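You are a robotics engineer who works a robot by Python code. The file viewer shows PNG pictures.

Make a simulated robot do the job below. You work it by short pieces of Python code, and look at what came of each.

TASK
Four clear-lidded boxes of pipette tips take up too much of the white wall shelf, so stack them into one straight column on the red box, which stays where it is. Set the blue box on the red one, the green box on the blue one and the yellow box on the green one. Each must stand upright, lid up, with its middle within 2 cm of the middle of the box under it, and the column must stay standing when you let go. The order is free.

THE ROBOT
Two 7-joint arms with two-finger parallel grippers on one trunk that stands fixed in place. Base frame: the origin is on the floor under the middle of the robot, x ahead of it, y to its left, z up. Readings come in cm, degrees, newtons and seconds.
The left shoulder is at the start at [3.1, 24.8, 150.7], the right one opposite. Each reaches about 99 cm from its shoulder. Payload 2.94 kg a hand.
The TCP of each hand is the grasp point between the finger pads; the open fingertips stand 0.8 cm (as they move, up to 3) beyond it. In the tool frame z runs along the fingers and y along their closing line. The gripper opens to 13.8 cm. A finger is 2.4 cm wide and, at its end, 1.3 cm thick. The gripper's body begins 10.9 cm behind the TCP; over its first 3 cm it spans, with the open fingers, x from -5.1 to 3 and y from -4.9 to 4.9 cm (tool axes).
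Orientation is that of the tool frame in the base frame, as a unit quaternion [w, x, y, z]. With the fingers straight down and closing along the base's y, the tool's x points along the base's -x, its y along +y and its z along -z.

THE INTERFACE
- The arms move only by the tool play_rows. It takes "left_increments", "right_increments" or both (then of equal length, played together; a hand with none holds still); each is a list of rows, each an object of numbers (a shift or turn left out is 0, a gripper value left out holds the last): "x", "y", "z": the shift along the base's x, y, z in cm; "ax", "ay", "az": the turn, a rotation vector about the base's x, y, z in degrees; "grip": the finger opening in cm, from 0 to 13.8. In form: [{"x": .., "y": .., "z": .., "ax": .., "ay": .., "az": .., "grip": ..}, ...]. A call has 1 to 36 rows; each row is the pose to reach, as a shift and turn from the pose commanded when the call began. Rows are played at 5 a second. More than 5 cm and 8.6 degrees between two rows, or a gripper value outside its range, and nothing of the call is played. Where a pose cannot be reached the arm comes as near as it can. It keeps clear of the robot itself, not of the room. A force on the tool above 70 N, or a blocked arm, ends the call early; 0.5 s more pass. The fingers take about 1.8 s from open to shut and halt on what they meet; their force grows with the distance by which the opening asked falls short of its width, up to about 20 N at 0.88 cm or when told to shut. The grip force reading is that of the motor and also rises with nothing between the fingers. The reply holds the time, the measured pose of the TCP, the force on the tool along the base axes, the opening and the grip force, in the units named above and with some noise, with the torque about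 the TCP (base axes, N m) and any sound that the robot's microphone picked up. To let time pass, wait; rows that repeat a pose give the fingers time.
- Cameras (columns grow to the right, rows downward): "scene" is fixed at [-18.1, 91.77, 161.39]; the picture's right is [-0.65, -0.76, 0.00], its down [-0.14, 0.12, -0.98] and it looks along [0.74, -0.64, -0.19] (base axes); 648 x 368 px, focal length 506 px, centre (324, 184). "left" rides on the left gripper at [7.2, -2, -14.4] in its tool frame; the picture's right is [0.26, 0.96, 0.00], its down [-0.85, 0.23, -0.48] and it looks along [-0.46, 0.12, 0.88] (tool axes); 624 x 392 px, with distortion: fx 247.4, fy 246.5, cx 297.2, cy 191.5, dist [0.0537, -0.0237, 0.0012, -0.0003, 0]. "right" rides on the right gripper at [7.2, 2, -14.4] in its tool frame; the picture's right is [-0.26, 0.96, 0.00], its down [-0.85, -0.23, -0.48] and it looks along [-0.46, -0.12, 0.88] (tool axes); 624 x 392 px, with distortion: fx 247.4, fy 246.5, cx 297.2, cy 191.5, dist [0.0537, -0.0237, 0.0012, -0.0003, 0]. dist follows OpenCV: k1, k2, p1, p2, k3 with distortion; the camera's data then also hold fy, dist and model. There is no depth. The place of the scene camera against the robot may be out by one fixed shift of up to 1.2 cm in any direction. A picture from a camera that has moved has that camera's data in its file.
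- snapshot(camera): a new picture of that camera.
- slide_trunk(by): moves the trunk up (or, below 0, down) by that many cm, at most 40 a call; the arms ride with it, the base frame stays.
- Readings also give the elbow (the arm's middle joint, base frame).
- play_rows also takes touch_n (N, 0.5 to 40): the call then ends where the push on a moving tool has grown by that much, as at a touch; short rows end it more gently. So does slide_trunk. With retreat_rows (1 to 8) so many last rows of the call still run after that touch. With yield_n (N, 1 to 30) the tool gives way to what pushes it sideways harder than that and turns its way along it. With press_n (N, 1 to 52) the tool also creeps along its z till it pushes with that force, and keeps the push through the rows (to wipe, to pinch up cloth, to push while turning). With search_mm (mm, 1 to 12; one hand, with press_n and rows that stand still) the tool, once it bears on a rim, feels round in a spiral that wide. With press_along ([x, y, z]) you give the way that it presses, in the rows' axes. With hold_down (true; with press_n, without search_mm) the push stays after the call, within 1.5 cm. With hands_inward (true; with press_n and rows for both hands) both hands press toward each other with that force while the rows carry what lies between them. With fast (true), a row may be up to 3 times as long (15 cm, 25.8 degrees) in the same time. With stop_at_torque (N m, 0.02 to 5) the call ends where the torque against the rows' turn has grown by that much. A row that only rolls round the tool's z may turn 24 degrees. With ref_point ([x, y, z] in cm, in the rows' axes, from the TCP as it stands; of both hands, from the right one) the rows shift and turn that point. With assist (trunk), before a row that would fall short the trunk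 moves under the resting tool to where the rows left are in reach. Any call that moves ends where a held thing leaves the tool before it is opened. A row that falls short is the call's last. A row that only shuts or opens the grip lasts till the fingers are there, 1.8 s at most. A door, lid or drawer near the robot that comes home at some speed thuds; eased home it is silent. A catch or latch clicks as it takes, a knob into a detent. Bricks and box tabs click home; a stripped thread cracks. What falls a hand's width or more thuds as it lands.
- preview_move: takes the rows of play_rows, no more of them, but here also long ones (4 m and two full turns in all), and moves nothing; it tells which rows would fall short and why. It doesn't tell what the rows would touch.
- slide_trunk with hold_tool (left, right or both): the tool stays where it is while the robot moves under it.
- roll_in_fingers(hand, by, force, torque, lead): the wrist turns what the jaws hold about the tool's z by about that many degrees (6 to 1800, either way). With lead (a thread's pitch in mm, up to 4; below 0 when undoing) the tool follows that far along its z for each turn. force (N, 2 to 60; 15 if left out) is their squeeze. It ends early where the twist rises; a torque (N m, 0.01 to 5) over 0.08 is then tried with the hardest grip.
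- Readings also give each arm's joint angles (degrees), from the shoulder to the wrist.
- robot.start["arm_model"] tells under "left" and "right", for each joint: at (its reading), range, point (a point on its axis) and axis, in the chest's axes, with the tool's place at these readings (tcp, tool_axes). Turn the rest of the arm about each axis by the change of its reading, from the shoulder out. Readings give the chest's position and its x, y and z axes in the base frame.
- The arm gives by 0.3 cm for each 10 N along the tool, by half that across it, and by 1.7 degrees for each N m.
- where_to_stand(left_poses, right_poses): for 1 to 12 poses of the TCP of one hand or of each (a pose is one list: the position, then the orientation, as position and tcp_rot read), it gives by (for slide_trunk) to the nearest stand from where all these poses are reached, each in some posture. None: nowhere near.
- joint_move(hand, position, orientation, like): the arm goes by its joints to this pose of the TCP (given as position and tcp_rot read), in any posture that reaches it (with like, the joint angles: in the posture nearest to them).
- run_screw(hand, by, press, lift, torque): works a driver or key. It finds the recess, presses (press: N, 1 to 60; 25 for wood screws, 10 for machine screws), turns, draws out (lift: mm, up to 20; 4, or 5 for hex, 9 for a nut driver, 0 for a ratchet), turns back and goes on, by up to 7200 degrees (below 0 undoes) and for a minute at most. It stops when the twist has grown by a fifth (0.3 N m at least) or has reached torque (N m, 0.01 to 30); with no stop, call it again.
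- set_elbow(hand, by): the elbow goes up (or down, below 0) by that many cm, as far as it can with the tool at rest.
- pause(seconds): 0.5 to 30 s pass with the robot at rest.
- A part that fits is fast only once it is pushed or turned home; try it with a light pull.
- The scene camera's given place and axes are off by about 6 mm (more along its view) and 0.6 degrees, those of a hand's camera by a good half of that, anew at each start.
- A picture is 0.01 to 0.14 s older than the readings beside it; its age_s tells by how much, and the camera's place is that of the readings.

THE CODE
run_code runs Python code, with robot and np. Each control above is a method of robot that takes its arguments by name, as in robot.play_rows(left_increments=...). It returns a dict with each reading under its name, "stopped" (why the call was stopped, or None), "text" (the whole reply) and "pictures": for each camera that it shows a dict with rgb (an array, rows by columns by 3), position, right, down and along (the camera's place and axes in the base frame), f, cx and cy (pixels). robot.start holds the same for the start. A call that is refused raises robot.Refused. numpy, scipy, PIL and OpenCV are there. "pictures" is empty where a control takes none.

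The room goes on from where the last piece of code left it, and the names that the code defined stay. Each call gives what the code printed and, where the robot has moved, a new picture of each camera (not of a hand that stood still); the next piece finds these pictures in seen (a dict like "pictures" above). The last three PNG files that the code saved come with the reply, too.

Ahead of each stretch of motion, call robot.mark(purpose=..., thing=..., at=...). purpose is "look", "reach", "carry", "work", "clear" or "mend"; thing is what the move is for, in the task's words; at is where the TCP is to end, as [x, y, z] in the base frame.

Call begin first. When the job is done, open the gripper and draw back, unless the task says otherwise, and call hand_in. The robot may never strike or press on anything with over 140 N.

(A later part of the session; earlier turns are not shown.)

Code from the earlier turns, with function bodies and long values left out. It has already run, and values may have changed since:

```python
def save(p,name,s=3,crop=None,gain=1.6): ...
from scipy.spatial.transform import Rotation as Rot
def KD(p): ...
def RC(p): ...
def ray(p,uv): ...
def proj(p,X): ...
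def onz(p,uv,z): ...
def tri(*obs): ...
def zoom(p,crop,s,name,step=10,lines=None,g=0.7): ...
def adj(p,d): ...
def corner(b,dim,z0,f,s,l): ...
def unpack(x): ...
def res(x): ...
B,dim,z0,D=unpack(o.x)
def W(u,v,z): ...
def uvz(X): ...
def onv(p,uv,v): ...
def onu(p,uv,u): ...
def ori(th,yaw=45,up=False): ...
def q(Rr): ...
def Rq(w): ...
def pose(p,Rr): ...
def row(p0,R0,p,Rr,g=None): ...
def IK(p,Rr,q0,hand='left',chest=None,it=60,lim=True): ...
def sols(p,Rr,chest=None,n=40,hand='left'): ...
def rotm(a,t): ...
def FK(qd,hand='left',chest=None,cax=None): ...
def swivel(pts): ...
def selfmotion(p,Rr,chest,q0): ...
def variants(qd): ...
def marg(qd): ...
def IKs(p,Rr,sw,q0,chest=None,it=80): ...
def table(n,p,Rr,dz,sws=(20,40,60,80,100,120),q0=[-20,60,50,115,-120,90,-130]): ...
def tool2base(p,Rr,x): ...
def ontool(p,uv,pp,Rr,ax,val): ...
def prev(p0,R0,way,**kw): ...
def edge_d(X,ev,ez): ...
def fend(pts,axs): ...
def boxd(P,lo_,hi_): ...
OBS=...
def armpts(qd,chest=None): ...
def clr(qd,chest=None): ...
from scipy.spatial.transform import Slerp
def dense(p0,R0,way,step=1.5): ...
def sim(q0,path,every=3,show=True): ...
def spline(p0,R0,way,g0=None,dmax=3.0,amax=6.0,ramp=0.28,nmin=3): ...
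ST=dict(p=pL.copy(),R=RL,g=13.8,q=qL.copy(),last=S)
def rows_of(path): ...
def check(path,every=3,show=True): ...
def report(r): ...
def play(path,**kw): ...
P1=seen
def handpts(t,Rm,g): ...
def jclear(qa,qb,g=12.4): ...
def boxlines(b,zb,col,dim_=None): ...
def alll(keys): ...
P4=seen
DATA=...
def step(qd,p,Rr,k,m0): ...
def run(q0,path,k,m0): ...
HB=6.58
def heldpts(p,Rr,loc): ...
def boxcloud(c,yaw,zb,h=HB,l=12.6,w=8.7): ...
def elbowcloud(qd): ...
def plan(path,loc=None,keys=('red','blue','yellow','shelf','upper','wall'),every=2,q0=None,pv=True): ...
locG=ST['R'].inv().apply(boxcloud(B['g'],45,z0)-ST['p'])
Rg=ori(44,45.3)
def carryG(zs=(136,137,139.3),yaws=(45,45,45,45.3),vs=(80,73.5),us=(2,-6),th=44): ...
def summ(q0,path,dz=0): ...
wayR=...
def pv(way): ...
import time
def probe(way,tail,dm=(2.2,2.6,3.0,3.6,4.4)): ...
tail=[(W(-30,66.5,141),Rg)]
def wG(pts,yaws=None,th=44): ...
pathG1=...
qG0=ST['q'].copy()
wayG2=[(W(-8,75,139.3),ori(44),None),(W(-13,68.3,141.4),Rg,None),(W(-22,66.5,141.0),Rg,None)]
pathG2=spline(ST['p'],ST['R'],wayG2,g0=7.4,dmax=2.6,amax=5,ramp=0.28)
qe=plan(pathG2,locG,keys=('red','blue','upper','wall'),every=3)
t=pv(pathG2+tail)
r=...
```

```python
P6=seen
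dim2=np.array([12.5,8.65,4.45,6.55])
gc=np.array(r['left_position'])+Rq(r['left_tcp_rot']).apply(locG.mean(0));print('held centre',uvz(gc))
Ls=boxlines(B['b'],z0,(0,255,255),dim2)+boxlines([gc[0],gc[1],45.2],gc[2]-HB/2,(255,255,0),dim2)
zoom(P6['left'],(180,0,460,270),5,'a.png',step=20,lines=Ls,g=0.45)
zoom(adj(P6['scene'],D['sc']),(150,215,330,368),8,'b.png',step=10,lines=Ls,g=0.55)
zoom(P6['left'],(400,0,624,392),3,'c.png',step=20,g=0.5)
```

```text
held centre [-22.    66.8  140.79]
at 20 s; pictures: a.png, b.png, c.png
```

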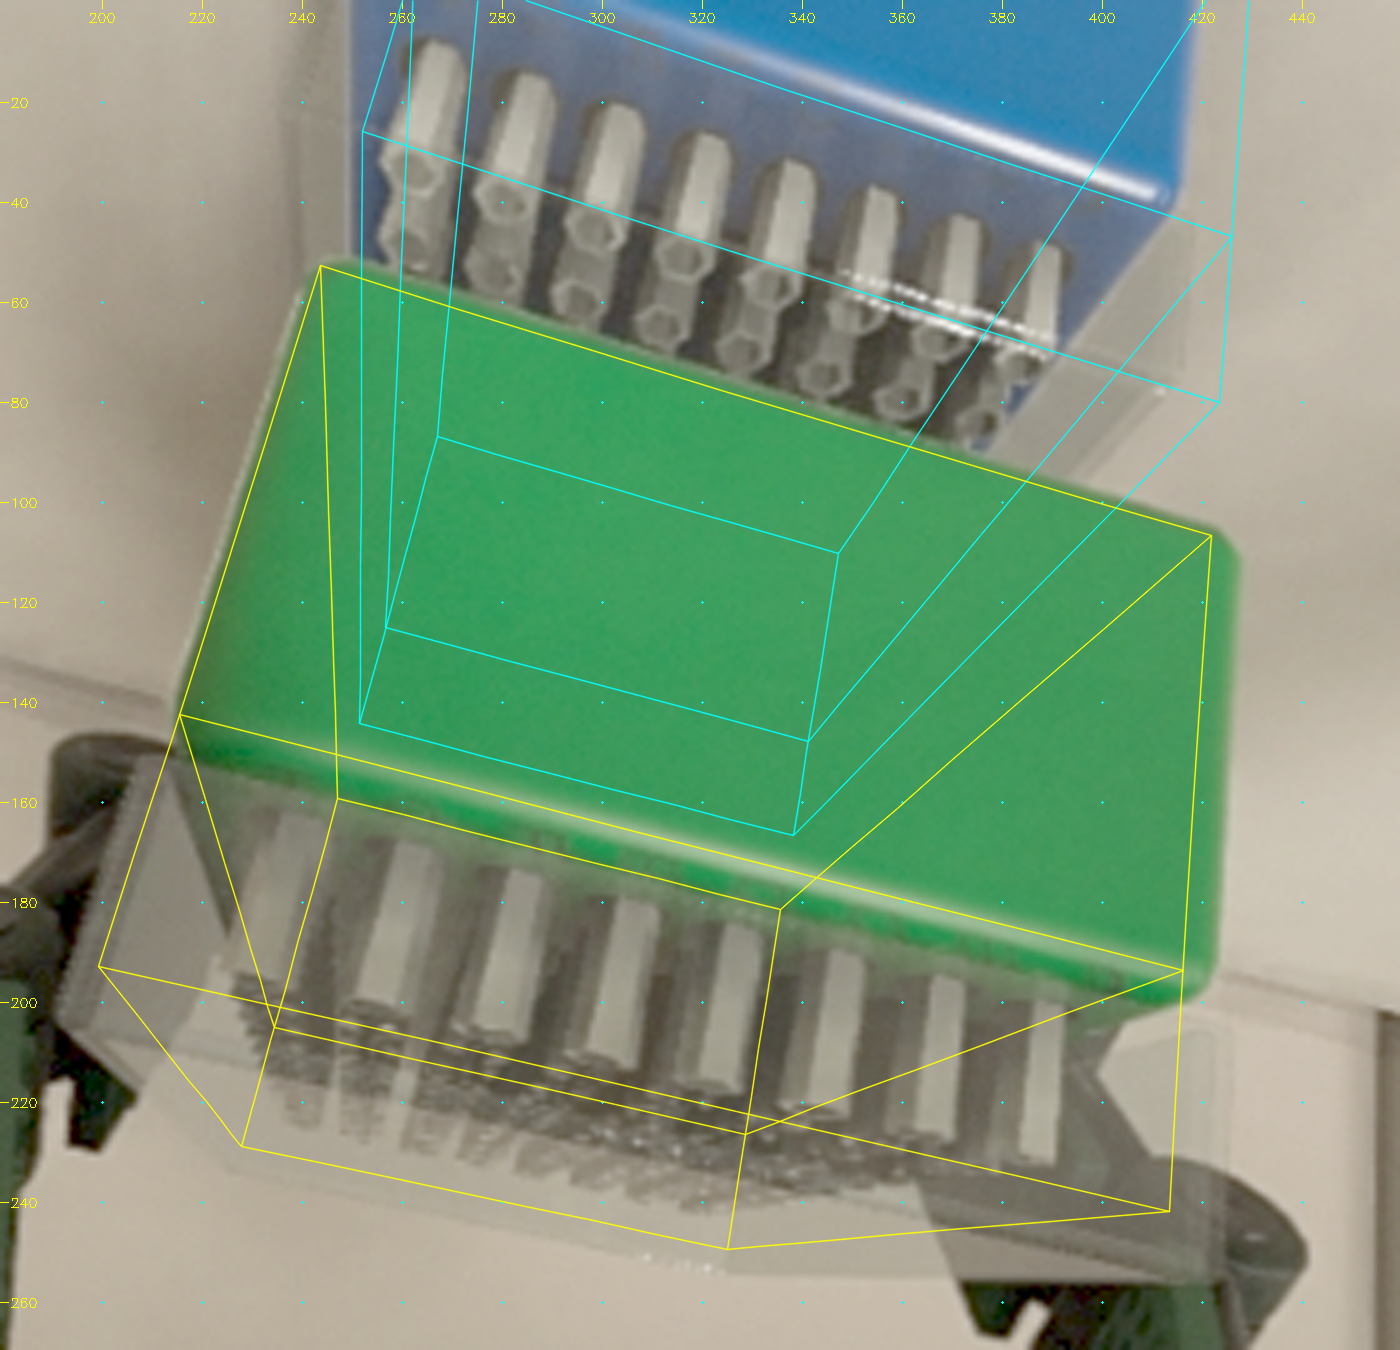

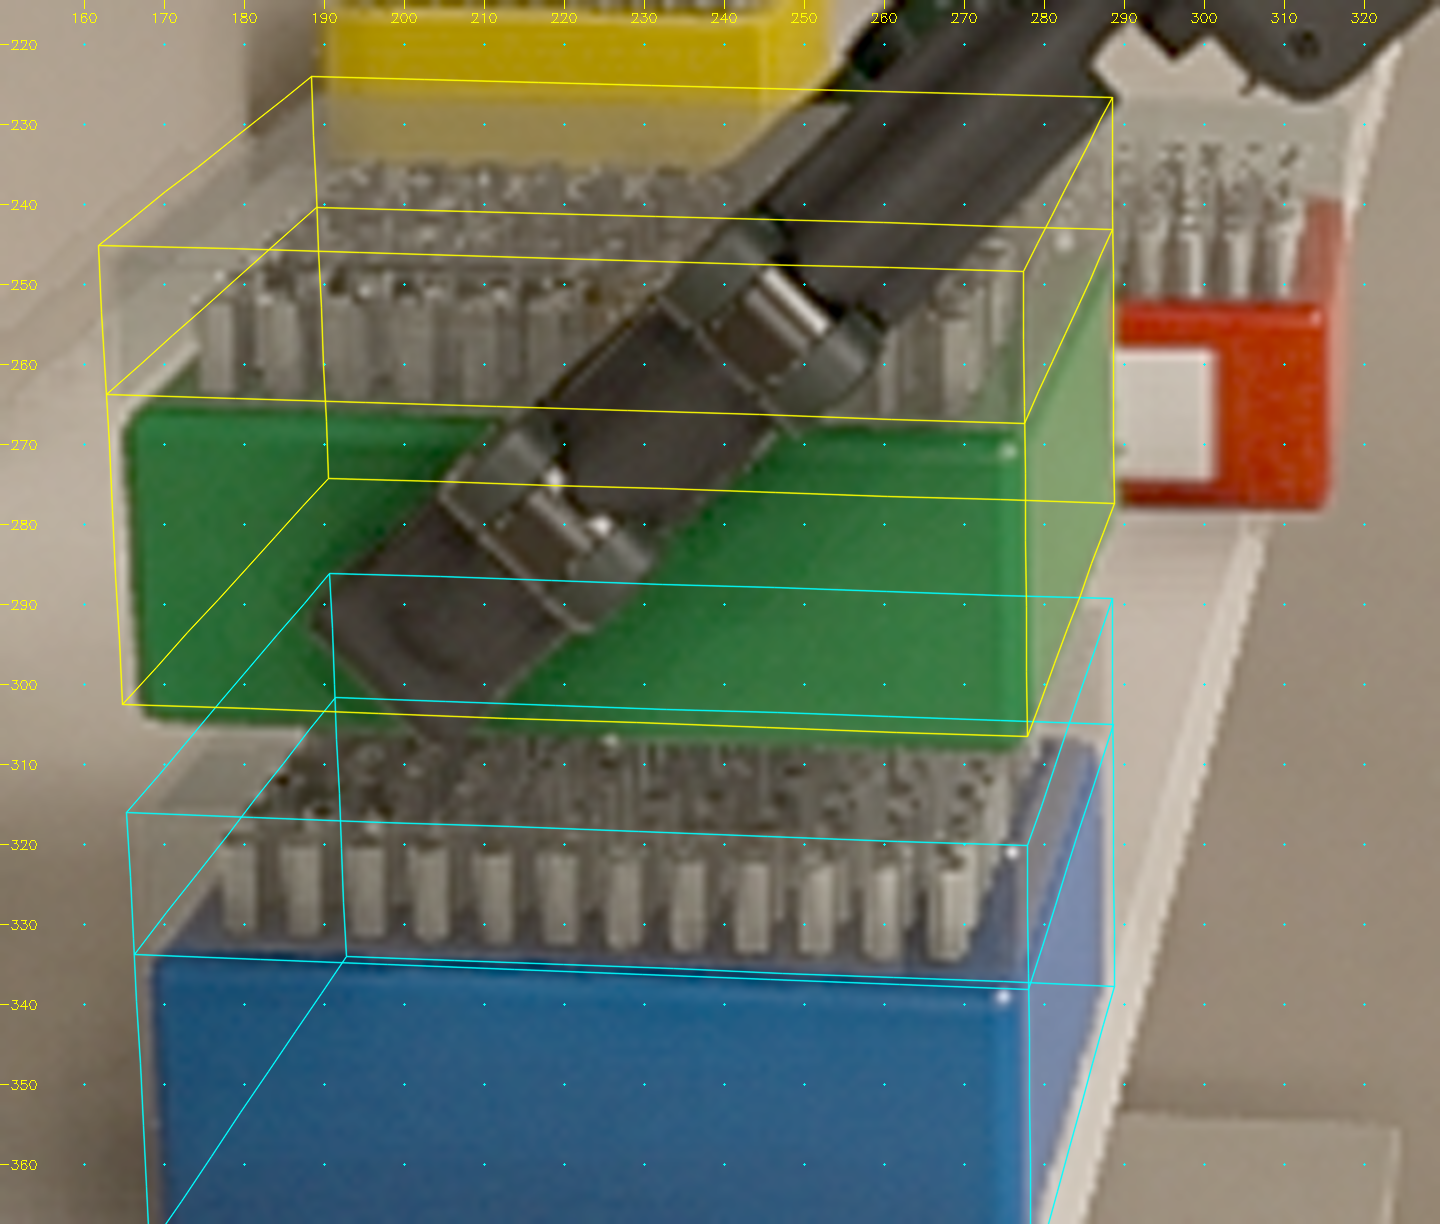

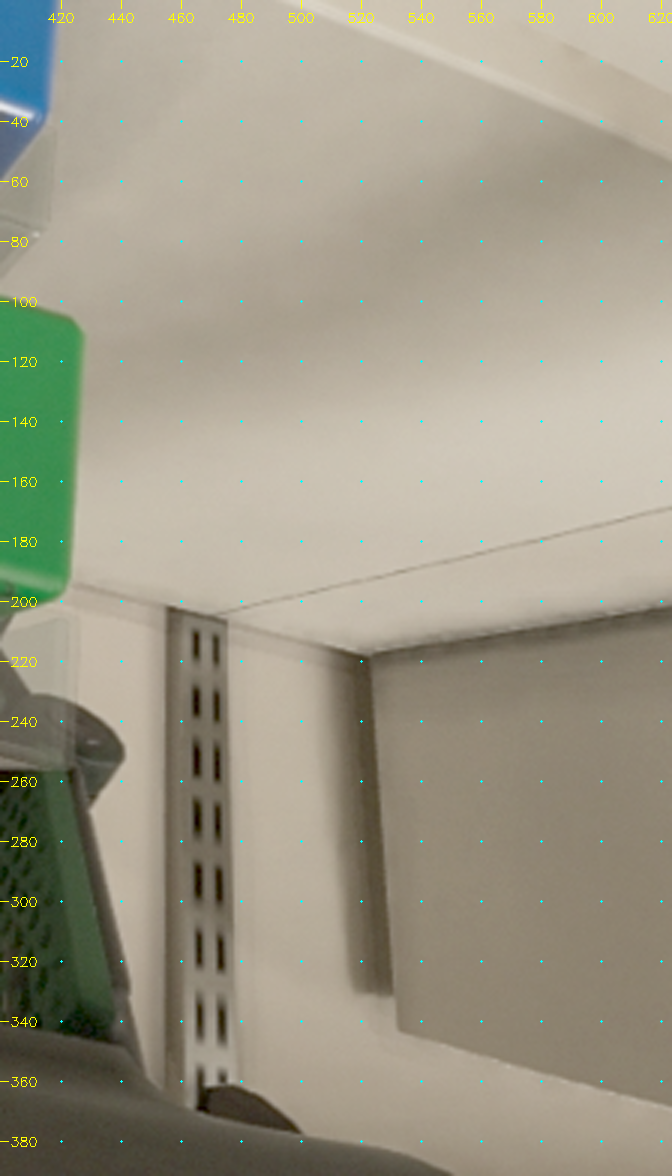

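```python
for uv in[(523,217),(624,202),(475,204)]: print('on shelf',uvz(onz(P6['left'],uv,z0)))
print('top',uvz(onu(P6['left'],(532,343),uvz(onz(P6['left'],(523,217),z0))[0])))
zs=[140.8,140.45,140.1,139.9,139.75,139.6,139.45,139.3,139.15];us=[-21.85,-21.65,-21.55]+[-21.55]*6
path=[(W(u,66.55,z),Rg,7.4) for u,z in zip(us,zs)]
robot.mark(purpose='carry',thing='green box',at=[float(a) for a in W(-21.55,66.55,139.6)])
r=play(path,touch_n=2.5);print(r['text'][:600])
```

```text
on shelf [-66.41  88.6  129.37]
on shelf [-66.42  75.44 129.37]
on shelf [-56.4   88.3  129.37]
top [-66.41  88.55 149.97]
t 22.4 stopped stopped in row 9 (left hand): the force on the tool changed by as much as was asked; the commanded pose now lies on the row's line, as far along as the tool got | tcp uvz [-21.63  66.45 139.54] gap 8.39 gripF 18.6 F [-0.71  0.42 -0.9 ] T [ 0.02 -0.01 -0.01]
   pitch 44.0 yaw 45.0 yaxis-z -0.002 q [-30.9, 65.3, 63.8, 130.9, -123.4, 97.7, -134.7] elb [-48.63  35.07 140.18] chest [0.07, 0.06, 150.23]
    left joints allow a turn about the tool's z of [50.0, -320.0]
    stopped in row 9 (left hand) the force on the tool changed by as much as was asked; the commanded pose now lies on the row's line, as far along as the tool got
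time_s: 22.4
left_position: [31.69, 62.28, 139.54]
left_tcp_rot: [0.361, -0.354, 0.85, 0.149]
left_ft_force: [-0.2, 0.8, -0.9]
left_ft_torque: [0.01, -0.02, -0.01]
left_finger_gap: 8.39
left_grip_force: 18.6
left_joint angles: [-30.9, 65.3, 63.8, 130.9, -123.4, 97.7, -134.7]
left_elbow: [-9.59, 59.19, 140.18]
right_position: [50.39, 7.99, 156.25]
right_tcp_rot: [0.0, -0.001, 1.0, 0.0]
right_ft_force: [-0.7, -0.6, 0.2]
right_ft_torque: [0.01, 0.0, 0.01]
right_finger_gap: 13.79
right_grip_force: 0.1
right_joint angles: [122.4, 29.2, -85.9, 59.5, -56.2, 100.3, -123.2]
right_elbow: [35.18, -22.6,
at 22 s; pictures: scene, left
```

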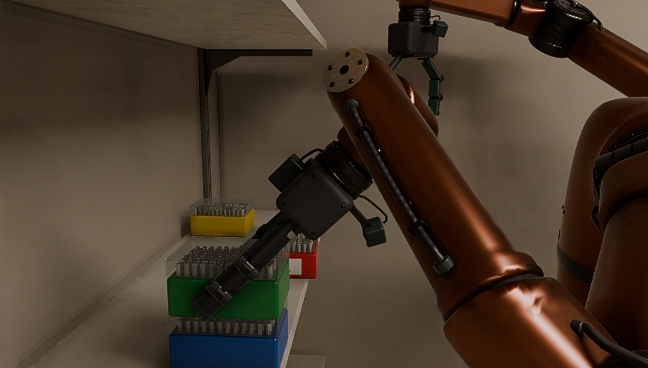

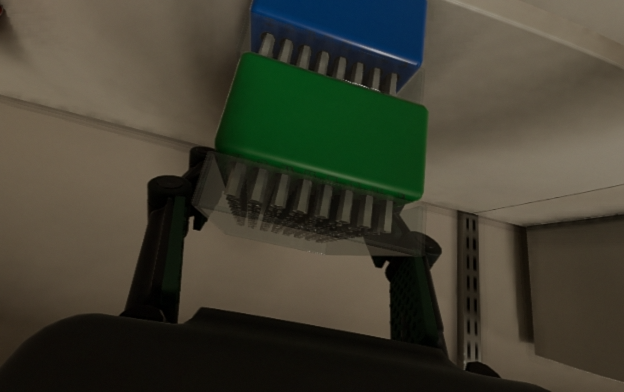

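```python
P7=seen
def run(q0,path,k,m0,sub=1):
    qd=np.array(q0,float);out=[]
    for w in path:
        for _ in range(sub): qd,e=step(qd,w[0],w[1],k,m0)
        out.append((qd,e))
    return out
for m0 in (13,15,17,19):
    for k,sub in ((1,1),(1,2),(1,4),(2,2),(2,4)):
        print(m0,k,sub,[np.abs(run(d[0],d[2],k,m0,sub)[-1][0]-d[3]).max().round(1).item() for d in DATA])
```

```text
13 1 1 [76.1, 7.4, 0.5, 1.2, 2.2]
13 1 2 [0.4, 6.0, 0.5, 1.2, 2.2]
13 1 4 [80.6, 3.8, 0.5, 1.2, 2.2]
13 2 2 [80.2, 3.9, 0.5, 1.2, 2.2]
13 2 4 [80.9, 1.3, 0.5, 1.2, 2.2]
15 1 1 [2.8, 6.3, 0.5, 1.2, 0.9]
15 1 2 [1.8, 3.7, 0.5, 1.2, 0.7]
15 1 4 [82.1, 0.6, 0.8, 1.2, 0.5]
15 2 2 [81.8, 0.7, 1.1, 1.2, 0.6]
15 2 4 [83.9, 3.7, 1.7, 1.2, 1.1]
17 1 1 [1.5, 5.1, 1.0, 1.2, 1.2]
17 1 2 [82.7, 1.3, 1.6, 1.2, 2.3]
17 1 4 [84.2, 3.9, 2.5, 1.2, 3.7]
17 2 2 [84.0, 3.6, 3.0, 1.2, 3.7]
17 2 4 [87.2, 8.9, 4.5, 1.2, 5.5]
19 1 1 [0.2, 3.6, 2.0, 1.2, 3.4]
19 1 2 [83.5, 1.4, 3.1, 1.2, 5.1]
19 1 4 [86.9, 8.0, 5.0, 1.2, 7.1]
19 2 2 [86.7, 7.8, 5.8, 1.2, 7.1]
19 2 4 [90.6, 14.3, 8.0, 1.2, 9.9]
at 22 s; pictures: none, as the robot has not moved
```

```python
OBS['bg']=((-26.0,60.5,129),(-17.2,73.1,142.55));OBS.pop('green',None)
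pG=ST['p'].copy();RG=ST['R']
Ypre=(W(30.5,75.5,138),ori(29,44),11.6)
def mkR(x):
    v2,z2,t2,y2,v3,z3,t3,y3,v4,z4,t4,y4=x
    return spline(pG,RG,[(W(-21.4,64.2,145.3),ori(43),None),(W(-10,v2,z2),ori(t2,y2),None),(W(2,v3,z3),ori(t3,y3),None),(W(16,v4,z4),ori(t4,y4),None),Ypre],g0=12.0,dmax=3.2,amax=6,ramp=0.2)
def score(path,q0,pols=((2,15,2),),keys=('red','bg','upper')):
    out=[]
    for k,m0,sub in pols:
        o=run(q0,path,k,m0,sub);e=max(a[1] for a in o)
        el=min(min(boxd(elbowcloud(a[0]),*OBS[b]) for b in keys) for a in o)
        ar=min(boxd(armpts(a[0])[0][5:],*OBS['upper'])-4.5 for a in o)
        out.append((round(e,1),round(el,1),round(ar,1),round(swivel(FK(o[-1][0])[2]))))
    return out
t0=time.time();resu=[]
import itertools
for v2,y2,v3,y3,t in itertools.product((66,70),(25,35,45),(70,76),(25,35,45),(30,36)):
    x=(v2,144.5,38,y2,v3,141,t,y3,74,140,29,44)
    s=score(mkR(x),ST['q']);resu.append((x,s))
    if s[0][0]<0.3: print(x,s)
print(time.time()-t0)
```

```text
(70, 144.5, 38, 25, 76, 141, 30, 25, 74, 140, 29, 44) [(np.float64(0.0), np.float64(0.0), np.float64(3.9), 96)]
29.623299837112427
at 22 s; pictures: none, as the robot has not moved
```

```python
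def jsim(qa,qb,g=12,keys=('red','bg','shelf','upper','wall'),show=False,n=21):
    mn={}
    for i,t in enumerate(np.linspace(0,1,n)):
        qd=qa+(qb-qa)*t;P=armpts(qd)[0][5:];a,Rm,pts,_=FK(qd);H=handpts(a,Rm,g);E=elbowcloud(qd)
        d={'arm':min((boxd(P,*OBS[k])-4.5,k) for k in keys),'elb':min((boxd(E,*OBS[k]),k) for k in keys),'hand':min((boxd(H,*OBS[k]),k) for k in keys)}
        for k in d: mn[k]=min(mn.get(k,(99,'')),d[k])
        if show and i%2==0: print('  ',uvz(a).round(1),'z',uvz(Rm[:,2]),'elb',uvz(pts[3]).round(0),' '.join('%s %.1f(%s)'%(k,*d[k]) for k in d))
    return ' '.join('%s %.1f(%s)'%(k,*mn[k]) for k in mn)
for up in [(W(-21.4,63.5,146),ori(43)),(W(-12,65,146),ori(38,40))]:
    pth=spline(pG,RG,[(W(-21.4,64.2,145.3),ori(43),None),(*up,None)],g0=12.)
    qa=run(ST['q'],pth,2,15,2)[-1][0];print(qa.round(0))
    for tp,th,yw,sw in[(W(3,72,142),32,42,95),(W(8,72,141.5),30,42,100),(W(0,76,141),34,45,95)]:
        qb,e=IKs(tp,ori(th,yw),sw,[54,80,-30,120,-125,100,-100]);print(uvz(tp),qb.round(0));print(jsim(qa,qb,show=True,n=13))
print('rows to via')
for v2,y2,v3,y3,z3 in itertools.product((70,),(30,38,45),(78,),(30,38,45),(139,)):
    pth=spline(pG,RG,[(W(-21.2,65.5,145.2),ori(42),None),(W(-11,v2,144),ori(36,y2),None),(W(-2,v3,z3),ori(33,y3),None)],g0=12.,dmax=3.2)
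    o=run(ST['q'],pth,2,15,2);print(v2,y2,v3,y3,z3,o[-1][0].round(0),uvz(FK(o[-1][0])[2][3]).round(0),score(pth,ST['q']))
```

```text
[ -37.   73.   76.  132. -114.  101. -130.]
[  3.  72. 142.] [  49.   92.  -33.  125. -135.   94.  -95.]
   [-21.4  63.5 146. ] z [ 0.    0.73 -0.68] elb [-50.  36. 146.] arm 8.3(upper) elb 22.0(shelf) hand 2.0(bg)
   [-14.4  65.4 143.3] z [ 0.08  0.71 -0.7 ] elb [-46.  41. 145.] arm 6.3(upper) elb 17.0(shelf) hand 0.0(bg)
   [ -7.9  66.6 141.6] z [ 0.13  0.71 -0.7 ] elb [-43.  45. 145.] arm 5.8(upper) elb 14.1(shelf) hand 1.7(bg)
   [ -2.6  67.4 140.8] z [ 0.14  0.72 -0.68] elb [-39.  49. 147.] arm 6.1(upper) elb 10.3(bg) hand 3.2(red)
   [  1.   68.4 140.6] z [ 0.13  0.75 -0.65] elb [-36.  51. 150.] arm 6.5(upper) elb 7.8(bg) hand 2.9(red)
   [  2.9  69.9 141. ] z [ 0.1  0.8 -0.6] elb [-34.  52. 153.] arm 6.8(upper) elb 8.3(bg) hand 3.2(red)
   [  3.  72. 142.] z [ 0.04  0.85 -0.53] elb [-33.  53. 156.] arm 6.9(upper) elb 7.8(upper) hand 4.1(red)
arm 5.8(upper) elb 7.7(bg) hand 0.0(bg)
[  8.   72.  141.5] [  72.   87.  -59.  123. -138.   95.  -88.]
   [-21.4  63.5 146. ] z [ 0.    0.73 -0.68] elb [-50.  36. 146.] arm 8.3(upper) elb 22.0(shelf) hand 2.0(bg)
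   [-13.1  65.6 142.1] z [ 0.1   0.69 -0.71] elb [-46.  42. 144.] arm 6.2(upper) elb 15.7(shelf) hand 0.0(bg)
   [ -5.   66.5 139.8] z [ 0.16  0.67 -0.72] elb [-41.  47. 144.] arm 6.1(upper) elb 11.8(shelf) hand 2.7(red)
   [  1.7  66.9 138.8] z [ 0.18  0.68 -0.71] elb [-36.  51. 146.] arm 6.2(bg) elb 6.3(bg) hand 1.4(red)
   [  6.2  67.7 138.7] z [ 0.16  0.73 -0.67] elb [-32.  54. 149.] arm 6.2(bg) elb 3.8(bg) hand 1.3(red)
   [  8.3  69.3 139.6] z [ 0.11  0.79 -0.6 ] elb [-29.  55. 154.] arm 8.2(upper) elb 7.2(bg) hand 1.5(red)
   [  8.   72.  141.5] z [ 0.05  0.86 -0.5 ] elb [-27.  55. 159.] arm 7.0(upper) elb 5.0(upper) hand 3.9(red)
arm 5.8(bg) elb 3.8(bg) hand 0.0(bg)
[  0.  76. 141.] [  40.   94.  -27.  119. -134.   89.  -99.]
   [-21.4  63.5 146. ] z [ 0.    0.73 -0.68] elb [-50.  36. 146.] arm 8.3(upper) elb 22.0(shelf) hand 2.0(bg)
   [-15.   66.  143.5] z [ 0.07  0.71 -0.7 ] elb [-47.  40. 145.] arm 5.8(upper) elb 17.5(shelf) hand 0.0(bg)
   [ -9.   67.8 141.8] z [ 0.11  0.7  -0.7 ] elb [-43.  45. 146.] arm 4.9(upper) elb 14.9(shelf) hand 0.5(bg)
   [ -4.3  69.3 140.7] z [ 0.12  0.72 -0.69] elb [-40.  48. 147.] arm 4.8(upper) elb 11.7(bg) hand 3.2(red)
   [ -1.1  71.1 140.3] z [ 0.1   0.74 -0.66] elb [-38.  50. 150.] arm 5.0(upper) elb 9.3(bg) hand 2.5(red)
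   [  0.4  73.3 140.3] z [ 0.06  0.78 -0.62] elb [-36.  51. 153.] arm 5.2(upper) elb 9.3(bg) hand 3.0(red)
   [  0.  76. 141.] z [-0.    0.83 -0.56] elb [-35.  52. 156.] arm 5.2(upper) elb 8.6(upper) hand 5.5(red)
arm 4.8(upper) elb 8.6(upper) hand 0.0(bg)
[ -33.   85.   63.  134. -118.   94. -117.]
[  3.  72. 142.] [  49.   92.  -33.  125. -135.   94.  -95.]
   [-12.  65. 146.] z [ 0.07  0.78 -0.62] elb [-47.  41. 152.] arm 8.0(upper) elb 20.1(upper) hand 1.5(bg)
   [ -8.5  66.2 143.9] z [ 0.1   0.77 -0.63] elb [-44.  44. 151.] arm 7.1(upper) elb 17.9(bg) hand 1.5(bg)
   [ -5.   67.2 142.4] z [ 0.11  0.76 -0.63] elb [-42.  47. 150.] arm 6.8(upper) elb 14.3(bg) hand 4.3(bg)
   [ -2.   68.1 141.5] z [ 0.12  0.77 -0.63] elb [-39.  49. 151.] arm 6.8(upper) elb 11.5(bg) hand 3.8(red)
   [  0.5  69.2 141.1] z [ 0.1   0.79 -0.61] elb [-37.  51. 152.] arm 6.9(upper) elb 9.7(bg) hand 3.4(red)
   [  2.2  70.5 141.3] z [ 0.08  0.81 -0.57] elb [-35.  52. 154.] arm 7.0(upper) elb 9.5(bg) hand 3.4(red)
   [  3.  72. 142.] z [ 0.04  0.85 -0.53] elb [-33.  53. 156.] arm 6.9(upper) elb 7.8(upper) hand 4.1(red)
arm 6.7(upper) elb 7.8(upper) hand 0.2(bg)
[  8.   72.  141.5] [  72.   87.  -59.  123. -138.   95.  -88.]
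   [-12.  65. 146.] z [ 0.07  0.78 -0.62] elb [-47.  41. 152.] arm 8.0(upper) elb 20.1(upper) hand 1.5(bg)
   [ -7.7  66.3 142.9] z [ 0.11  0.76 -0.65] elb [-44.  45. 150.] arm 6.9(upper) elb 16.8(bg) hand 1.9(bg)
   [ -3.1  67.3 140.7] z [ 0.13  0.74 -0.66] elb [-40.  48. 149.] arm 6.9(upper) elb 12.0(bg) hand 3.3(red)
   [  1.3  68.  139.4] z [ 0.14  0.74 -0.65] elb [-36.  51. 150.] arm 7.3(upper) elb 8.0(bg) hand 2.0(red)
   [  4.8  68.9 139.1] z [ 0.13  0.77 -0.63] elb [-33.  53. 152.] arm 7.8(upper) elb 6.5(bg) hand 1.5(red)
   [  7.1  70.1 139.8] z [ 0.09  0.81 -0.58] elb [-30.  54. 155.] arm 8.2(upper) elb 8.3(bg) hand 2.1(red)
   [  8.   72.  141.5] z [ 0.05  0.86 -0.5 ] elb [-27.  55. 159.] arm 7.0(upper) elb 5.0(upper) hand 3.9(red)
arm 6.8(upper) elb 5.0(upper) hand 0.0(bg)
[  0.  76. 141.] [  40.   94.  -27.  119. -134.   89.  -99.]
   [-12.  65. 146.] z [ 0.07  0.78 -0.62] elb [-47.  41. 152.] arm 8.0(upper) elb 20.1(upper) hand 1.5(bg)
   [ -8.8  66.7 144.1] z [ 0.09  0.77 -0.63] elb [-45.  44. 151.] arm 6.5(upper) elb 18.1(upper) hand 1.1(bg)
   [ -5.9  68.4 142.6] z [ 0.1   0.76 -0.64] elb [-42.  46. 151.] arm 5.7(upper) elb 15.1(bg) hand 3.7(bg)
   [ -3.3  70.  141.5] z [ 0.1   0.77 -0.63] elb [-40.  48. 151.] arm 5.3(upper) elb 12.6(bg) hand 3.8(red)
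   [ -1.4  71.8 140.8] z [ 0.08  0.78 -0.62] elb [-38.  50. 153.] arm 5.3(upper) elb 11.0(bg) hand 3.1(red)
   [ -0.2  73.8 140.7] z [ 0.04  0.8  -0.6 ] elb [-36.  51. 154.] arm 5.3(upper) elb 10.4(bg) hand 3.6(red)
   [  0.  76. 141.] z [-0.    0.83 -0.56] elb [-35.  52. 156.] arm 5.2(upper) elb 8.6(upper) hand 5.5(red)
arm 5.2(upper) elb 8.6(upper) hand 0.3(bg)
rows to via
70 30 78 30 139 [  -4.   93.   13.  117. -132.   67. -116.] [-41.  47. 153.] [(np.float64(0.0), np.float64(13.6), np.float64(5.3), 92)]
70 30 78 38 139 [  12.   94.   -2.  118. -135.   77. -107.] [-39.  49. 154.] [(np.float64(0.0), np.float64(11.3), np.float64(5.2), 93)]
70 30 78 45 139 [  23.   90.  -10.  118. -139.   87. -103.] [-36.  51. 152.] [(np.float64(0.0), np.float64(9.2), np.float64(5.2), 91)]
70 38 78 30 139 [  -8.  105.   10.  116. -129.   59. -107.] [-40.  46. 160.] [(np.float64(0.0), np.float64(10.1), np.float64(5.1), 106)]
70 38 78 38 139 [ -27.  125.   18.  114. -127.   55.  -84.] [-33.  46. 171.] [(np.float64(0.0), np.float64(7.6), np.float64(3.5), 128)]
70 38 78 45 139 [ -32.  132.   22.  112. -124.   59.  -75.] [-29.  46. 173.] [(np.float64(0.0), np.float64(6.9), np.float64(2.8), 134)]
70 45 78 30 139 [ -23.  110.   22.  115. -129.   55. -102.] [-39.  46. 163.] [(np.float64(0.0), np.float64(10.0), np.float64(4.9), 112)]
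70 45 78 38 139 [ -30.  122.   24.  114. -128.   58.  -86.] [-34.  46. 169.] [(np.float64(0.0), np.float64(8.1), np.float64(3.9), 124)]
70 45 78 45 139 [ -35.  129.   26.  112. -125.   61.  -78.] [-30.  47. 171.] [(np.float64(0.0), np.float64(6.5), np.float64(3.0), 131)]
at 22 s; pictures: none, as the robot has not moved
```

```python
POLS=((2,15,2),(1,15,2),(2,17,2),(2,13,3))
def mkR(x):
    v2,y2,u3,v3,y3,v4,y4,v5,y5=x
    return spline(pG,RG,[(W(-21.2,65.3,145.3),ori(42,44),None),(W(-11,v2,144.6),ori(37,y2),None),(W(u3,v3,140.8),ori(32,y3),None),(W(7,v4,140.8),ori(30,y4),None),(W(19,v5,140.3),ori(29,y5),None),Ypre],g0=12.0,dmax=3.2,amax=6,ramp=0.2)
rng=np.random.default_rng(1);t0=time.time();best=[]
lo_=np.array([68,18,-4,70,20,68,36,69,44]);hi_=np.array([72,32,0,77,40,76,52,74,52])
while time.time()-t0<50:
    x=lo_+(hi_-lo_)*rng.random(9);s=score(mkR(x),ST['q'])[0]
    if s[0]<0.3: best.append((min(s[1],s[2]),x))
best.sort(key=lambda b:-b[0]);print(len(best))
for b in best[:8]: print(b[1].round(0),[tuple(float(a) for a in s) for s in score(mkR(b[1]),ST['q'],POLS)])
```

```text
298
[68. 21. -4. 73. 39. 69. 50. 71. 50.] [(0.0, 2.8, 5.6, 105.0), (0.0, 1.7, 5.6, 98.0), (24.9, 3.2, -1.8, 124.0), (0.0, 3.0, 5.7, 106.0)]
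[70. 24. -4. 74. 23. 68. 49. 74. 45.] [(0.0, 2.6, 4.5, 96.0), (0.0, 1.4, 4.6, 95.0), (0.0, 3.1, 4.4, 99.0), (0.0, 2.4, 4.6, 94.0)]
[71. 27. -3. 72. 31. 70. 51. 69. 51.] [(0.0, 2.6, 4.2, 109.0), (0.0, 1.5, 4.2, 101.0), (24.9, 3.4, -1.8, 124.0), (0.0, 2.1, 4.3, 110.0)]
[71. 27. -0. 73. 24. 68. 48. 69. 49.] [(0.0, 2.5, 3.9, 107.0), (0.0, 1.5, 3.9, 99.0), (0.0, 2.4, 3.8, 110.0), (0.0, 1.9, 4.0, 107.0)]
[72. 25. -2. 75. 38. 69. 48. 73. 46.] [(0.0, 2.3, 3.8, 96.0), (0.0, 0.8, 3.9, 95.0), (24.9, 3.4, -1.8, 124.0), (0.0, 2.9, 3.9, 94.0)]
[68. 25. -4. 74. 32. 68. 49. 73. 51.] [(0.0, 2.2, 5.5, 103.0), (0.0, 0.7, 5.6, 96.0), (24.9, 3.3, -1.8, 124.0), (0.0, 2.7, 5.6, 103.0)]
[69. 23. -3. 76. 28. 69. 51. 72. 45.] [(0.0, 2.1, 5.3, 98.0), (0.1, 1.1, 5.3, 95.0), (0.0, 2.6, 5.2, 101.0), (0.0, 1.7, 5.4, 98.0)]
[71. 27. -2. 71. 35. 68. 47. 70. 45.] [(0.0, 2.1, 3.9, 100.0), (0.0, 0.9, 3.9, 95.0), (24.9, 3.6, -1.8, 124.0), (0.0, 2.7, 4.0, 100.0)]
at 22 s; pictures: none, as the robot has not moved
```

```python
def handclr(path,keys):
    pts_=[]
    for a,b in zip(path[:-1],path[1:]):
        sl=Slerp([0,1],Rot.concatenate([a[1],b[1]]))
        for t in(0,0.5): pts_.append(min(boxd(handpts(a[0]+(b[0]-a[0])*t,sl(t).as_matrix(),a[2]),*OBS[k]) for k in keys))
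    return np.round(pts_,1)
for y2,y3,v2,v3 in[(24,28,70,76),(20,28,70,76),(22,34,71,77),(26,34,71,77)]:
    pth=spline(pG,RG,[(W(-21.3,65.0,145.6),ori(41,44),None),(W(-10,v2,145.7),ori(35,y2),None),(W(-2,v3,140.5),ori(32,y3),None)],g0=11.6,dmax=3.2,amax=6,ramp=0.25)
    print(y2,y3,len(pth),handclr(pth,('bg','red')))
    for pol in POLS:
        o=run(ST['q'],pth,*pol);print('   ',o[-1][0].round(0),uvz(FK(o[-1][0])[2][3]).round(0),[float(a) for a in score(pth,ST['q'],(pol,))[0]])
```

```text
24 28 14 [1.4 1.4 1.4 1.4 1.3 1.  1.2 1.  1.  1.  1.  1.1 1.1 1.1 1.1 1.3 2.4 3.3 3.7 4.1 4.2 4.4 4.  3.9 3.8 3.8]
    [  -9.   91.   22.  120. -131.   69. -119.] [-42.  46. 152.] [0.0, 15.2, 4.2, 89.0]
    [  -8.   89.   22.  120. -132.   70. -120.] [-42.  46. 151.] [0.0, 14.8, 4.2, 87.0]
    [ -15.   97.   24.  119. -130.   64. -114.] [-42.  46. 156.] [0.0, 12.6, 4.1, 96.0]
    [  -6.   86.   22.  120. -133.   72. -123.] [-42.  47. 149.] [0.0, 14.0, 4.3, 83.0]
20 28 14 [1.4 1.4 1.4 1.4 1.3 0.9 1.1 1.  1.  1.  1.  1.  1.1 1.1 1.1 1.2 2.4 3.2 3.6 4.1 4.  4.2 3.9 3.8 3.8 3.8]
    [  -7.   88.   22.  120. -132.   71. -121.] [-42.  46. 150.] [0.0, 14.6, 4.2, 86.0]
    [  -6.   87.   22.  120. -133.   72. -123.] [-42.  47. 149.] [0.0, 14.1, 4.2, 84.0]
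    [ -12.   94.   23.  120. -131.   66. -116.] [-42.  46. 154.] [0.0, 13.6, 4.1, 93.0]
    [  -5.   84.   22.  121. -133.   74. -125.] [-42.  47. 148.] [0.0, 13.6, 4.3, 81.0]
22 34 14 [1.4 1.4 1.4 1.4 1.3 0.9 1.1 1.  1.  1.  1.  1.  1.1 1.1 1.2 1.7 3.  3.2 3.7 4.2 4.2 4.5 4.9 4.9 4.9 4.8]
    [   2.   94.   10.  119. -133.   73. -111.] [-40.  48. 154.] [0.0, 12.6, 3.6, 93.0]
    [   2.   92.   11.  119. -134.   75. -113.] [-40.  48. 153.] [0.0, 13.3, 3.7, 90.0]
    [   3.  104.    3.  119. -131.   67. -103.] [-40.  47. 160.] [0.0, 9.8, 3.5, 104.0]
    [   3.   89.   13.  120. -135.   77. -115.] [-40.  48. 151.] [0.0, 12.3, 3.7, 86.0]
26 34 13 [1.4 1.4 1.4 1.3 1.3 0.7 1.  1.  1.  1.  1.1 1.1 1.1 1.1 1.9 3.  3.5 3.9 4.3 4.5 5.  5.  5.  4.9]
    [   2.   99.    7.  119. -132.   70. -107.] [-40.  47. 157.] [0.0, 10.9, 3.6, 98.0]
    [   2.   95.   10.  119. -133.   73. -110.] [-40.  48. 154.] [0.0, 12.2, 3.7, 94.0]
    [ -16.  115.   15.  117. -129.   59.  -95.] [-37.  46. 166.] [0.0, 10.3, 3.5, 116.0]
    [   2.   91.   11.  119. -134.   75. -113.] [-40.  48. 152.] [0.0, 13.1, 3.7, 89.0]
at 22 s; pictures: none, as the robot has not moved
```

```python
cands={}
for y2,y3,y4,v2,v3,v4 in[(22,24,40,70,74,72),(20,22,36,69,73,73),(22,24,42,70,74,75),(18,20,34,68,72,73)]:
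    pth=spline(pG,RG,[(W(-21.3,65.0,145.9),ori(41,44),None),(W(-10.5,v2,146),ori(35,y2),None),(W(-3.5,v3,142),ori(32,y3),None),(W(4,v4,140.8),ori(30,y4),None)],g0=11.6,dmax=3.2,amax=6,ramp=0.25)
    cands[(y2,y3,y4)]=pth
    print(y2,y3,y4,len(pth),handclr(pth,('bg','red'))[5:].min(),pv(pth+[(W(19,73,140.3),ori(29)),Ypre]))
    for pol in POLS:
        o=run(ST['q'],pth,*pol);print('   ',o[-1][0].round(0),uvz(FK(o[-1][0])[2][3]).round(0),[float(a) for a in score(pth,ST['q'],(pol,))[0]])
```

```text
22 24 40 17 1.2 every row is in reach
    [  33.   82.  -14.  127. -144.   98. -104.] [-32.  53. 149.] [0.0, 3.8, 4.1, 84.0]
    [  32.   81.  -13.  127. -144.   99. -105.] [-32.  53. 148.] [0.0, 3.3, 4.2, 83.0]
    [ -40.  133.   38.  120. -127.   69.  -72.] [-27.  47. 172.] [0.0, 5.7, 4.0, 130.0]
    [  31.   80.  -11.  127. -145.  100. -106.] [-32.  53. 148.] [0.0, 2.8, 4.2, 82.0]
20 22 36 17 1.2 every row is in reach
    [  28.   85.  -10.  126. -142.   91. -107.] [-34.  52. 150.] [0.0, 5.7, 4.7, 85.0]
    [  27.   83.   -9.  126. -142.   92. -108.] [-34.  52. 149.] [0.0, 5.2, 4.8, 83.0]
    [  29.   85.  -11.  126. -141.   91. -106.] [-34.  52. 150.] [0.0, 6.0, 4.6, 86.0]
    [  26.   82.   -7.  126. -143.   93. -109.] [-34.  52. 148.] [0.0, 4.7, 4.8, 82.0]
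22 24 42 17 1.3 every row is in reach
    [  35.   82.  -16.  122. -145.   97. -105.] [-32.  54. 149.] [0.0, 3.3, 4.1, 84.0]
    [  34.   81.  -15.  122. -146.   97. -106.] [-32.  54. 148.] [0.0, 2.8, 4.2, 83.0]
    [ -44.  134.   40.  114. -127.   68.  -74.] [-27.  48. 172.] [0.0, 5.1, 3.9, 130.0]
    [  33.   79.  -13.  122. -147.   98. -107.] [-32.  54. 148.] [0.0, 2.1, 4.2, 81.0]
18 20 34 17 1.3 every row is in reach
    [  26.   86.   -8.  126. -141.   88. -108.] [-35.  52. 150.] [0.0, 6.5, 5.3, 86.0]
    [  24.   84.   -6.  126. -142.   90. -110.] [-35.  52. 149.] [0.0, 5.8, 5.4, 83.0]
    [  28.   88.  -12.  126. -140.   87. -105.] [-35.  52. 152.] [0.0, 7.8, 5.2, 89.0]
    [  23.   82.   -4.  126. -142.   91. -111.] [-35.  52. 148.] [0.0, 5.3, 5.4, 81.0]
at 22 s; pictures: scene
```

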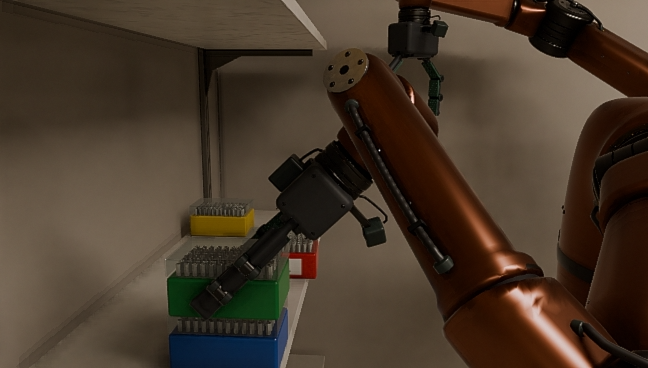

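```python
pth=spline(pG,RG,[(W(-21.4,65.0,146.2),ori(41,44),None),(W(-10.5,69,146.4),ori(35,19),None),(W(-3.5,73,142.2),ori(32,21),None),(W(4,73,140.8),ori(30,36),None)],g0=11.8,dmax=3.2,amax=6,ramp=0.25)
print(handclr(pth,('bg','red')),[[float(a) for a in s] for s in score(pth,ST['q'],POLS)],pv(pth))
robot.mark(purpose='clear',thing='green box',at=[float(a) for a in W(-21.4,65,146.2)])
r=play([(pG,RG,11.8)])
qR0=ST['q'].copy()
robot.mark(purpose='reach',thing='yellow box',at=[float(a) for a in W(30.5,81.8,132.9)])
r=play(pth);print(clr(ST['q']),swivel(FK(ST['q'])[2]));DATA.append((qR0,None,pth,list(ST['q'])))
```

```text
[1.5 1.5 1.5 1.5 1.5 1.4 1.9 1.6 1.7 1.7 1.7 1.8 1.8 1.8 1.8 1.8 1.9 2.  3.  3.2 3.6 3.6 4.  4.  3.5 3.3 3.1 3.  2.9 3.  3.  3. ] [[0.0, 5.7, 4.4, 85.0], [0.0, 5.2, 4.5, 84.0], [0.0, 6.0, 4.3, 86.0], [0.0, 4.7, 4.5, 82.0]] every row is in reach
t 23.4 stopped None | tcp uvz [-21.57  66.55 139.53] gap 11.81 gripF 0.1 F [-0.85  0.28  0.1 ] T [-0.01 -0.03 -0.02]
   pitch 44.0 yaw 45.0 yaxis-z -0.002 q [-31.0, 65.3, 63.7, 130.8, -123.4, 97.6, -134.8] elb [-48.72  34.95 139.79] chest [0.07, 0.05, 150.23]
    left_mean force [0.02, 0.26, 0.05]
    right_mean force [-0.01, 0.21, 0.09]
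    left joints allow a turn about the tool's z of [50.0, -320.0]
t 27.4 stopped None | tcp uvz [  4.15  73.07 140.76] gap 11.81 gripF 0.1 F [ 0.42 -0.28  0.2 ] T [ 0.03 -0.01  0.01]
   pitch 30.0 yaw 36.4 yaxis-z 0.003 q [27.4, 82.7, -7.9, 125.6, -142.6, 93.1, -108.7] elb [-33.79  52.54 148.47] chest [0.07, 0.07, 150.19]
    left joints allow a turn about the tool's z of [70.0, -310.0]
tcp [  4.  73. 141.] wr [  1.  51. 154.] fe [ -1.  54. 159.] elb [-34.  52. 149.] upper 12.5 shelf 19.8 wall 31.7 red 13.1 blue 16.1 yellow 32.3 bg 10.7 82.66452875027463
at 27 s; pictures: scene, left
```

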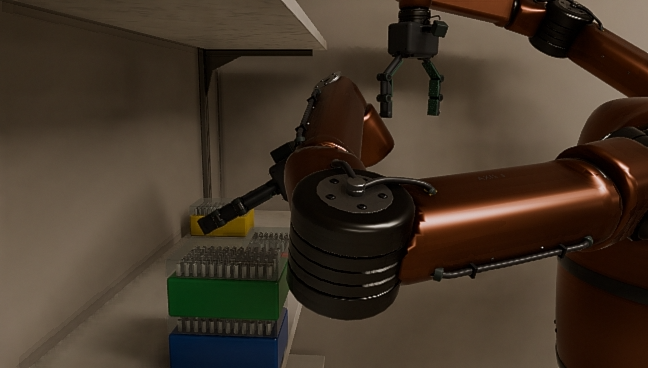

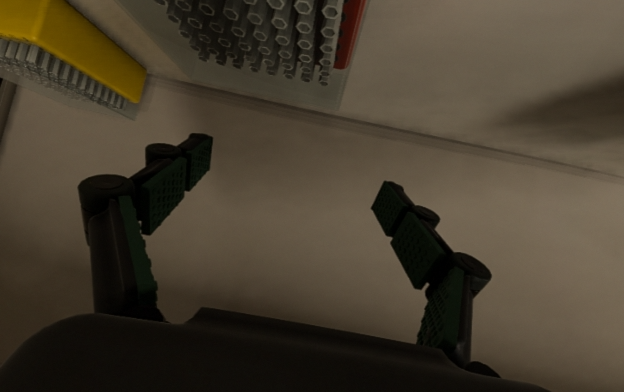

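```python
P8=seen
def colorscore(rgb,c):
    a=rgb.astype(float)+1;s=a.sum(2);r_,g_,b_=a[...,0]/s,a[...,1]/s,a[...,2]/s
    return {'r':r_-g_,'g':g_-r_,'y':(r_+g_)/2-b_,'b':b_-r_}[c]
def show_fit(p,items,crop,s,name,dm):
    Ls=[]
    for b,zb in items: Ls+=boxlines(b,zb,(0,255,255),dm)
    zoom(p,crop,s,name,step=20,lines=Ls,g=0.45)
def Bof(u,v,yaw): X=W(u,v,0);return [X[0],X[1],yaw]
dim3=np.array([12.3,8.7,4.5,6.55])
Yb=Bof(30.85,82.0,44)
show_fit(P8['left'],[(Yb,z0),(B['r'],z0)],(0,0,400,140),4,'a.png',dim3)
show_fit(P4['left'],[(Yb,z0),(B['r'],z0)],(0,0,624,280),3,'b.png',dim3)
show_fit(P1['left'],[(Yb,z0),(B['r'],z0),(Bof(-21.55,66.8,45.3),z0)],(40,0,624,240),3,'c.png',dim3)
```

```text
Traceback (most recent call last):
  File "code43", line 14, in <module>
    show_fit(P4['left'],[(Yb,z0),(B['r'],z0)],(0,0,624,280),3,'b.png',dim3)
    ~~~~~~~~^^^^^^^^^^^^^^^^^^^^^^^^^^^^^^^^^^^^^^^^^^^^^^^^^^^^^^^^^^^^^^^
  File "code43", line 9, in show_fit
    zoom(p,crop,s,name,step=20,lines=Ls,g=0.45)
    ~~~~^^^^^^^^^^^^^^^^^^^^^^^^^^^^^^^^^^^^^^^
  File "code2", line 40, in zoom
    for i in range(7): cv2.line(im,T(*pts[i]),T(*pts[i+1]),c,1,cv2.LINE_AA)
                       ~~~~~~~~^^^^^^^^^^^^^^^^^^^^^^^^^^^^^^^^^^^^^^^^^^^^
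cv2.error: OpenCV(4.12.0) :-1: error: (-5:Bad argument) in function 'line'
> Overload resolution failed:
>  - Can't parse 'pt2'. Sequence item with index 0 has a wrong type
>  - Can't parse 'pt2'. Sequence item with index 0 has a wrong type
at 27 s; pictures: a.png
```

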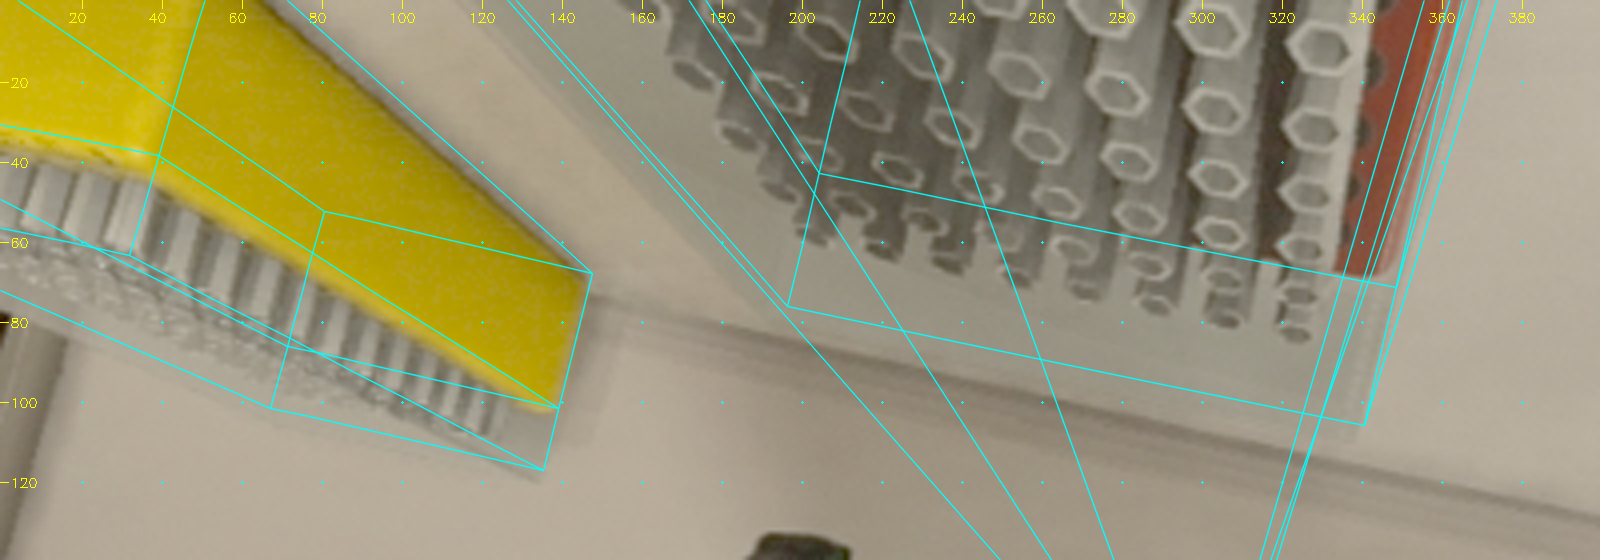

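```python
_zoom=zoom
def zoom(p,crop,s,name,step=10,lines=None,g=0.7):
    if lines is not None:
        L2=[]
        for A_,B_,c in lines:
            X=np.linspace(A_,B_,25);Xc=(X-p['position'])@RC(p).T
            ok=(Xc[:,2]>1)&(np.hypot(Xc[:,0],Xc[:,1])<1.65*Xc[:,2])
            if ok.sum()>1: L2.append((X[ok][0],X[ok][-1],c))
        lines=L2
    _zoom(p,crop,s,name,step,lines,g)
show_fit(P4['left'],[(Yb,z0),(B['r'],z0)],(0,0,624,280),3,'b.png',dim3)
show_fit(P1['left'],[(Yb,z0),(B['r'],z0),(Bof(-21.55,66.8,45.3),z0)],(40,0,624,240),3,'c.png',dim3)
OBS['rhand']=((23,34,155.3),(37,48.7,190));OBS['yellow']=((26.4,75.8,129),(35.3,88.3,136))
Yp=W(30.85,81.6,132.9);RY=ori(33,44)
pathY0=spline(ST['p'],ST['R'],[(W(16,77.5,140.5),ori(31,41),None),(W(28.5,78.5,140),ori(32,44),None),(W(30.85,79.5,137.8),ori(33,44),None),(Yp,RY,11.0)],g0=11.8,dmax=3.0,amax=5,ramp=0.28)
print(handclr(pathY0,('yellow','red','shelf')))
for sw in(92,98,104):
    qq,e=IKs(ST['p'],ST['R'],sw,ST['q']);print(sw,qq.round(0),uvz(FK(qq)[2][3]).round(1))
    for pol in POLS[:2]:
        o=run(qq,pathY0,*pol)
        print('   ',o[-1][0].round(0),'elb bg %.1f upper %.1f'%tuple(min(boxd(elbowcloud(a[0]),*OBS[k]) for a in o) for k in('bg','upper')),'arm upper %.1f rhand %.1f'%tuple(min(boxd(armpts(a[0])[0][5:],*OBS[k])-4.5 for a in o) for k in('upper','rhand')))
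```

```text
[3.1 3.2 3.4 3.6 4.1 4.3 4.3 4.3 4.3 4.4 4.8 4.  3.  2.5 2.4 2.4 2.4 2.3 2.2 2.1 2.  1.2 1.4 1.4 1.3 1.3 1.2 1.2 1.1 1.1]
92 [  35.   90.  -20.  126. -139.   88. -101.] [-34.4  52.1 153.5]
    [  77.   49.  -65.   72. -149.   85.  -96.] elb bg 0.0 upper 11.2 arm upper 6.6 rhand 3.1
    [  76.   48.  -63.   72. -150.   85.  -97.] elb bg 0.0 upper 11.2 arm upper 6.6 rhand 3.1
98 [  46.   95.  -34.  126. -137.   84.  -97.] [-34.2  51.7 156.9]
    [  77.   49.  -65.   72. -149.   85.  -96.] elb bg 0.7 upper 8.0 arm upper 6.6 rhand 3.1
    [  76.   49.  -64.   72. -150.   85.  -97.] elb bg 0.4 upper 8.0 arm upper 6.6 rhand 3.1
104 [  65.   98.  -57.  126. -136.   81.  -92.] [-33.7  51.3 160.5]
    [  77.   49.  -65.   72. -149.   85.  -96.] elb bg 5.6 upper 5.3 arm upper 6.5 rhand 3.1
    [  76.   49.  -64.   72. -150.   85.  -97.] elb bg 5.6 upper 5.3 arm upper 6.5 rhand 3.1
at 27 s; pictures: b.png, c.png
```

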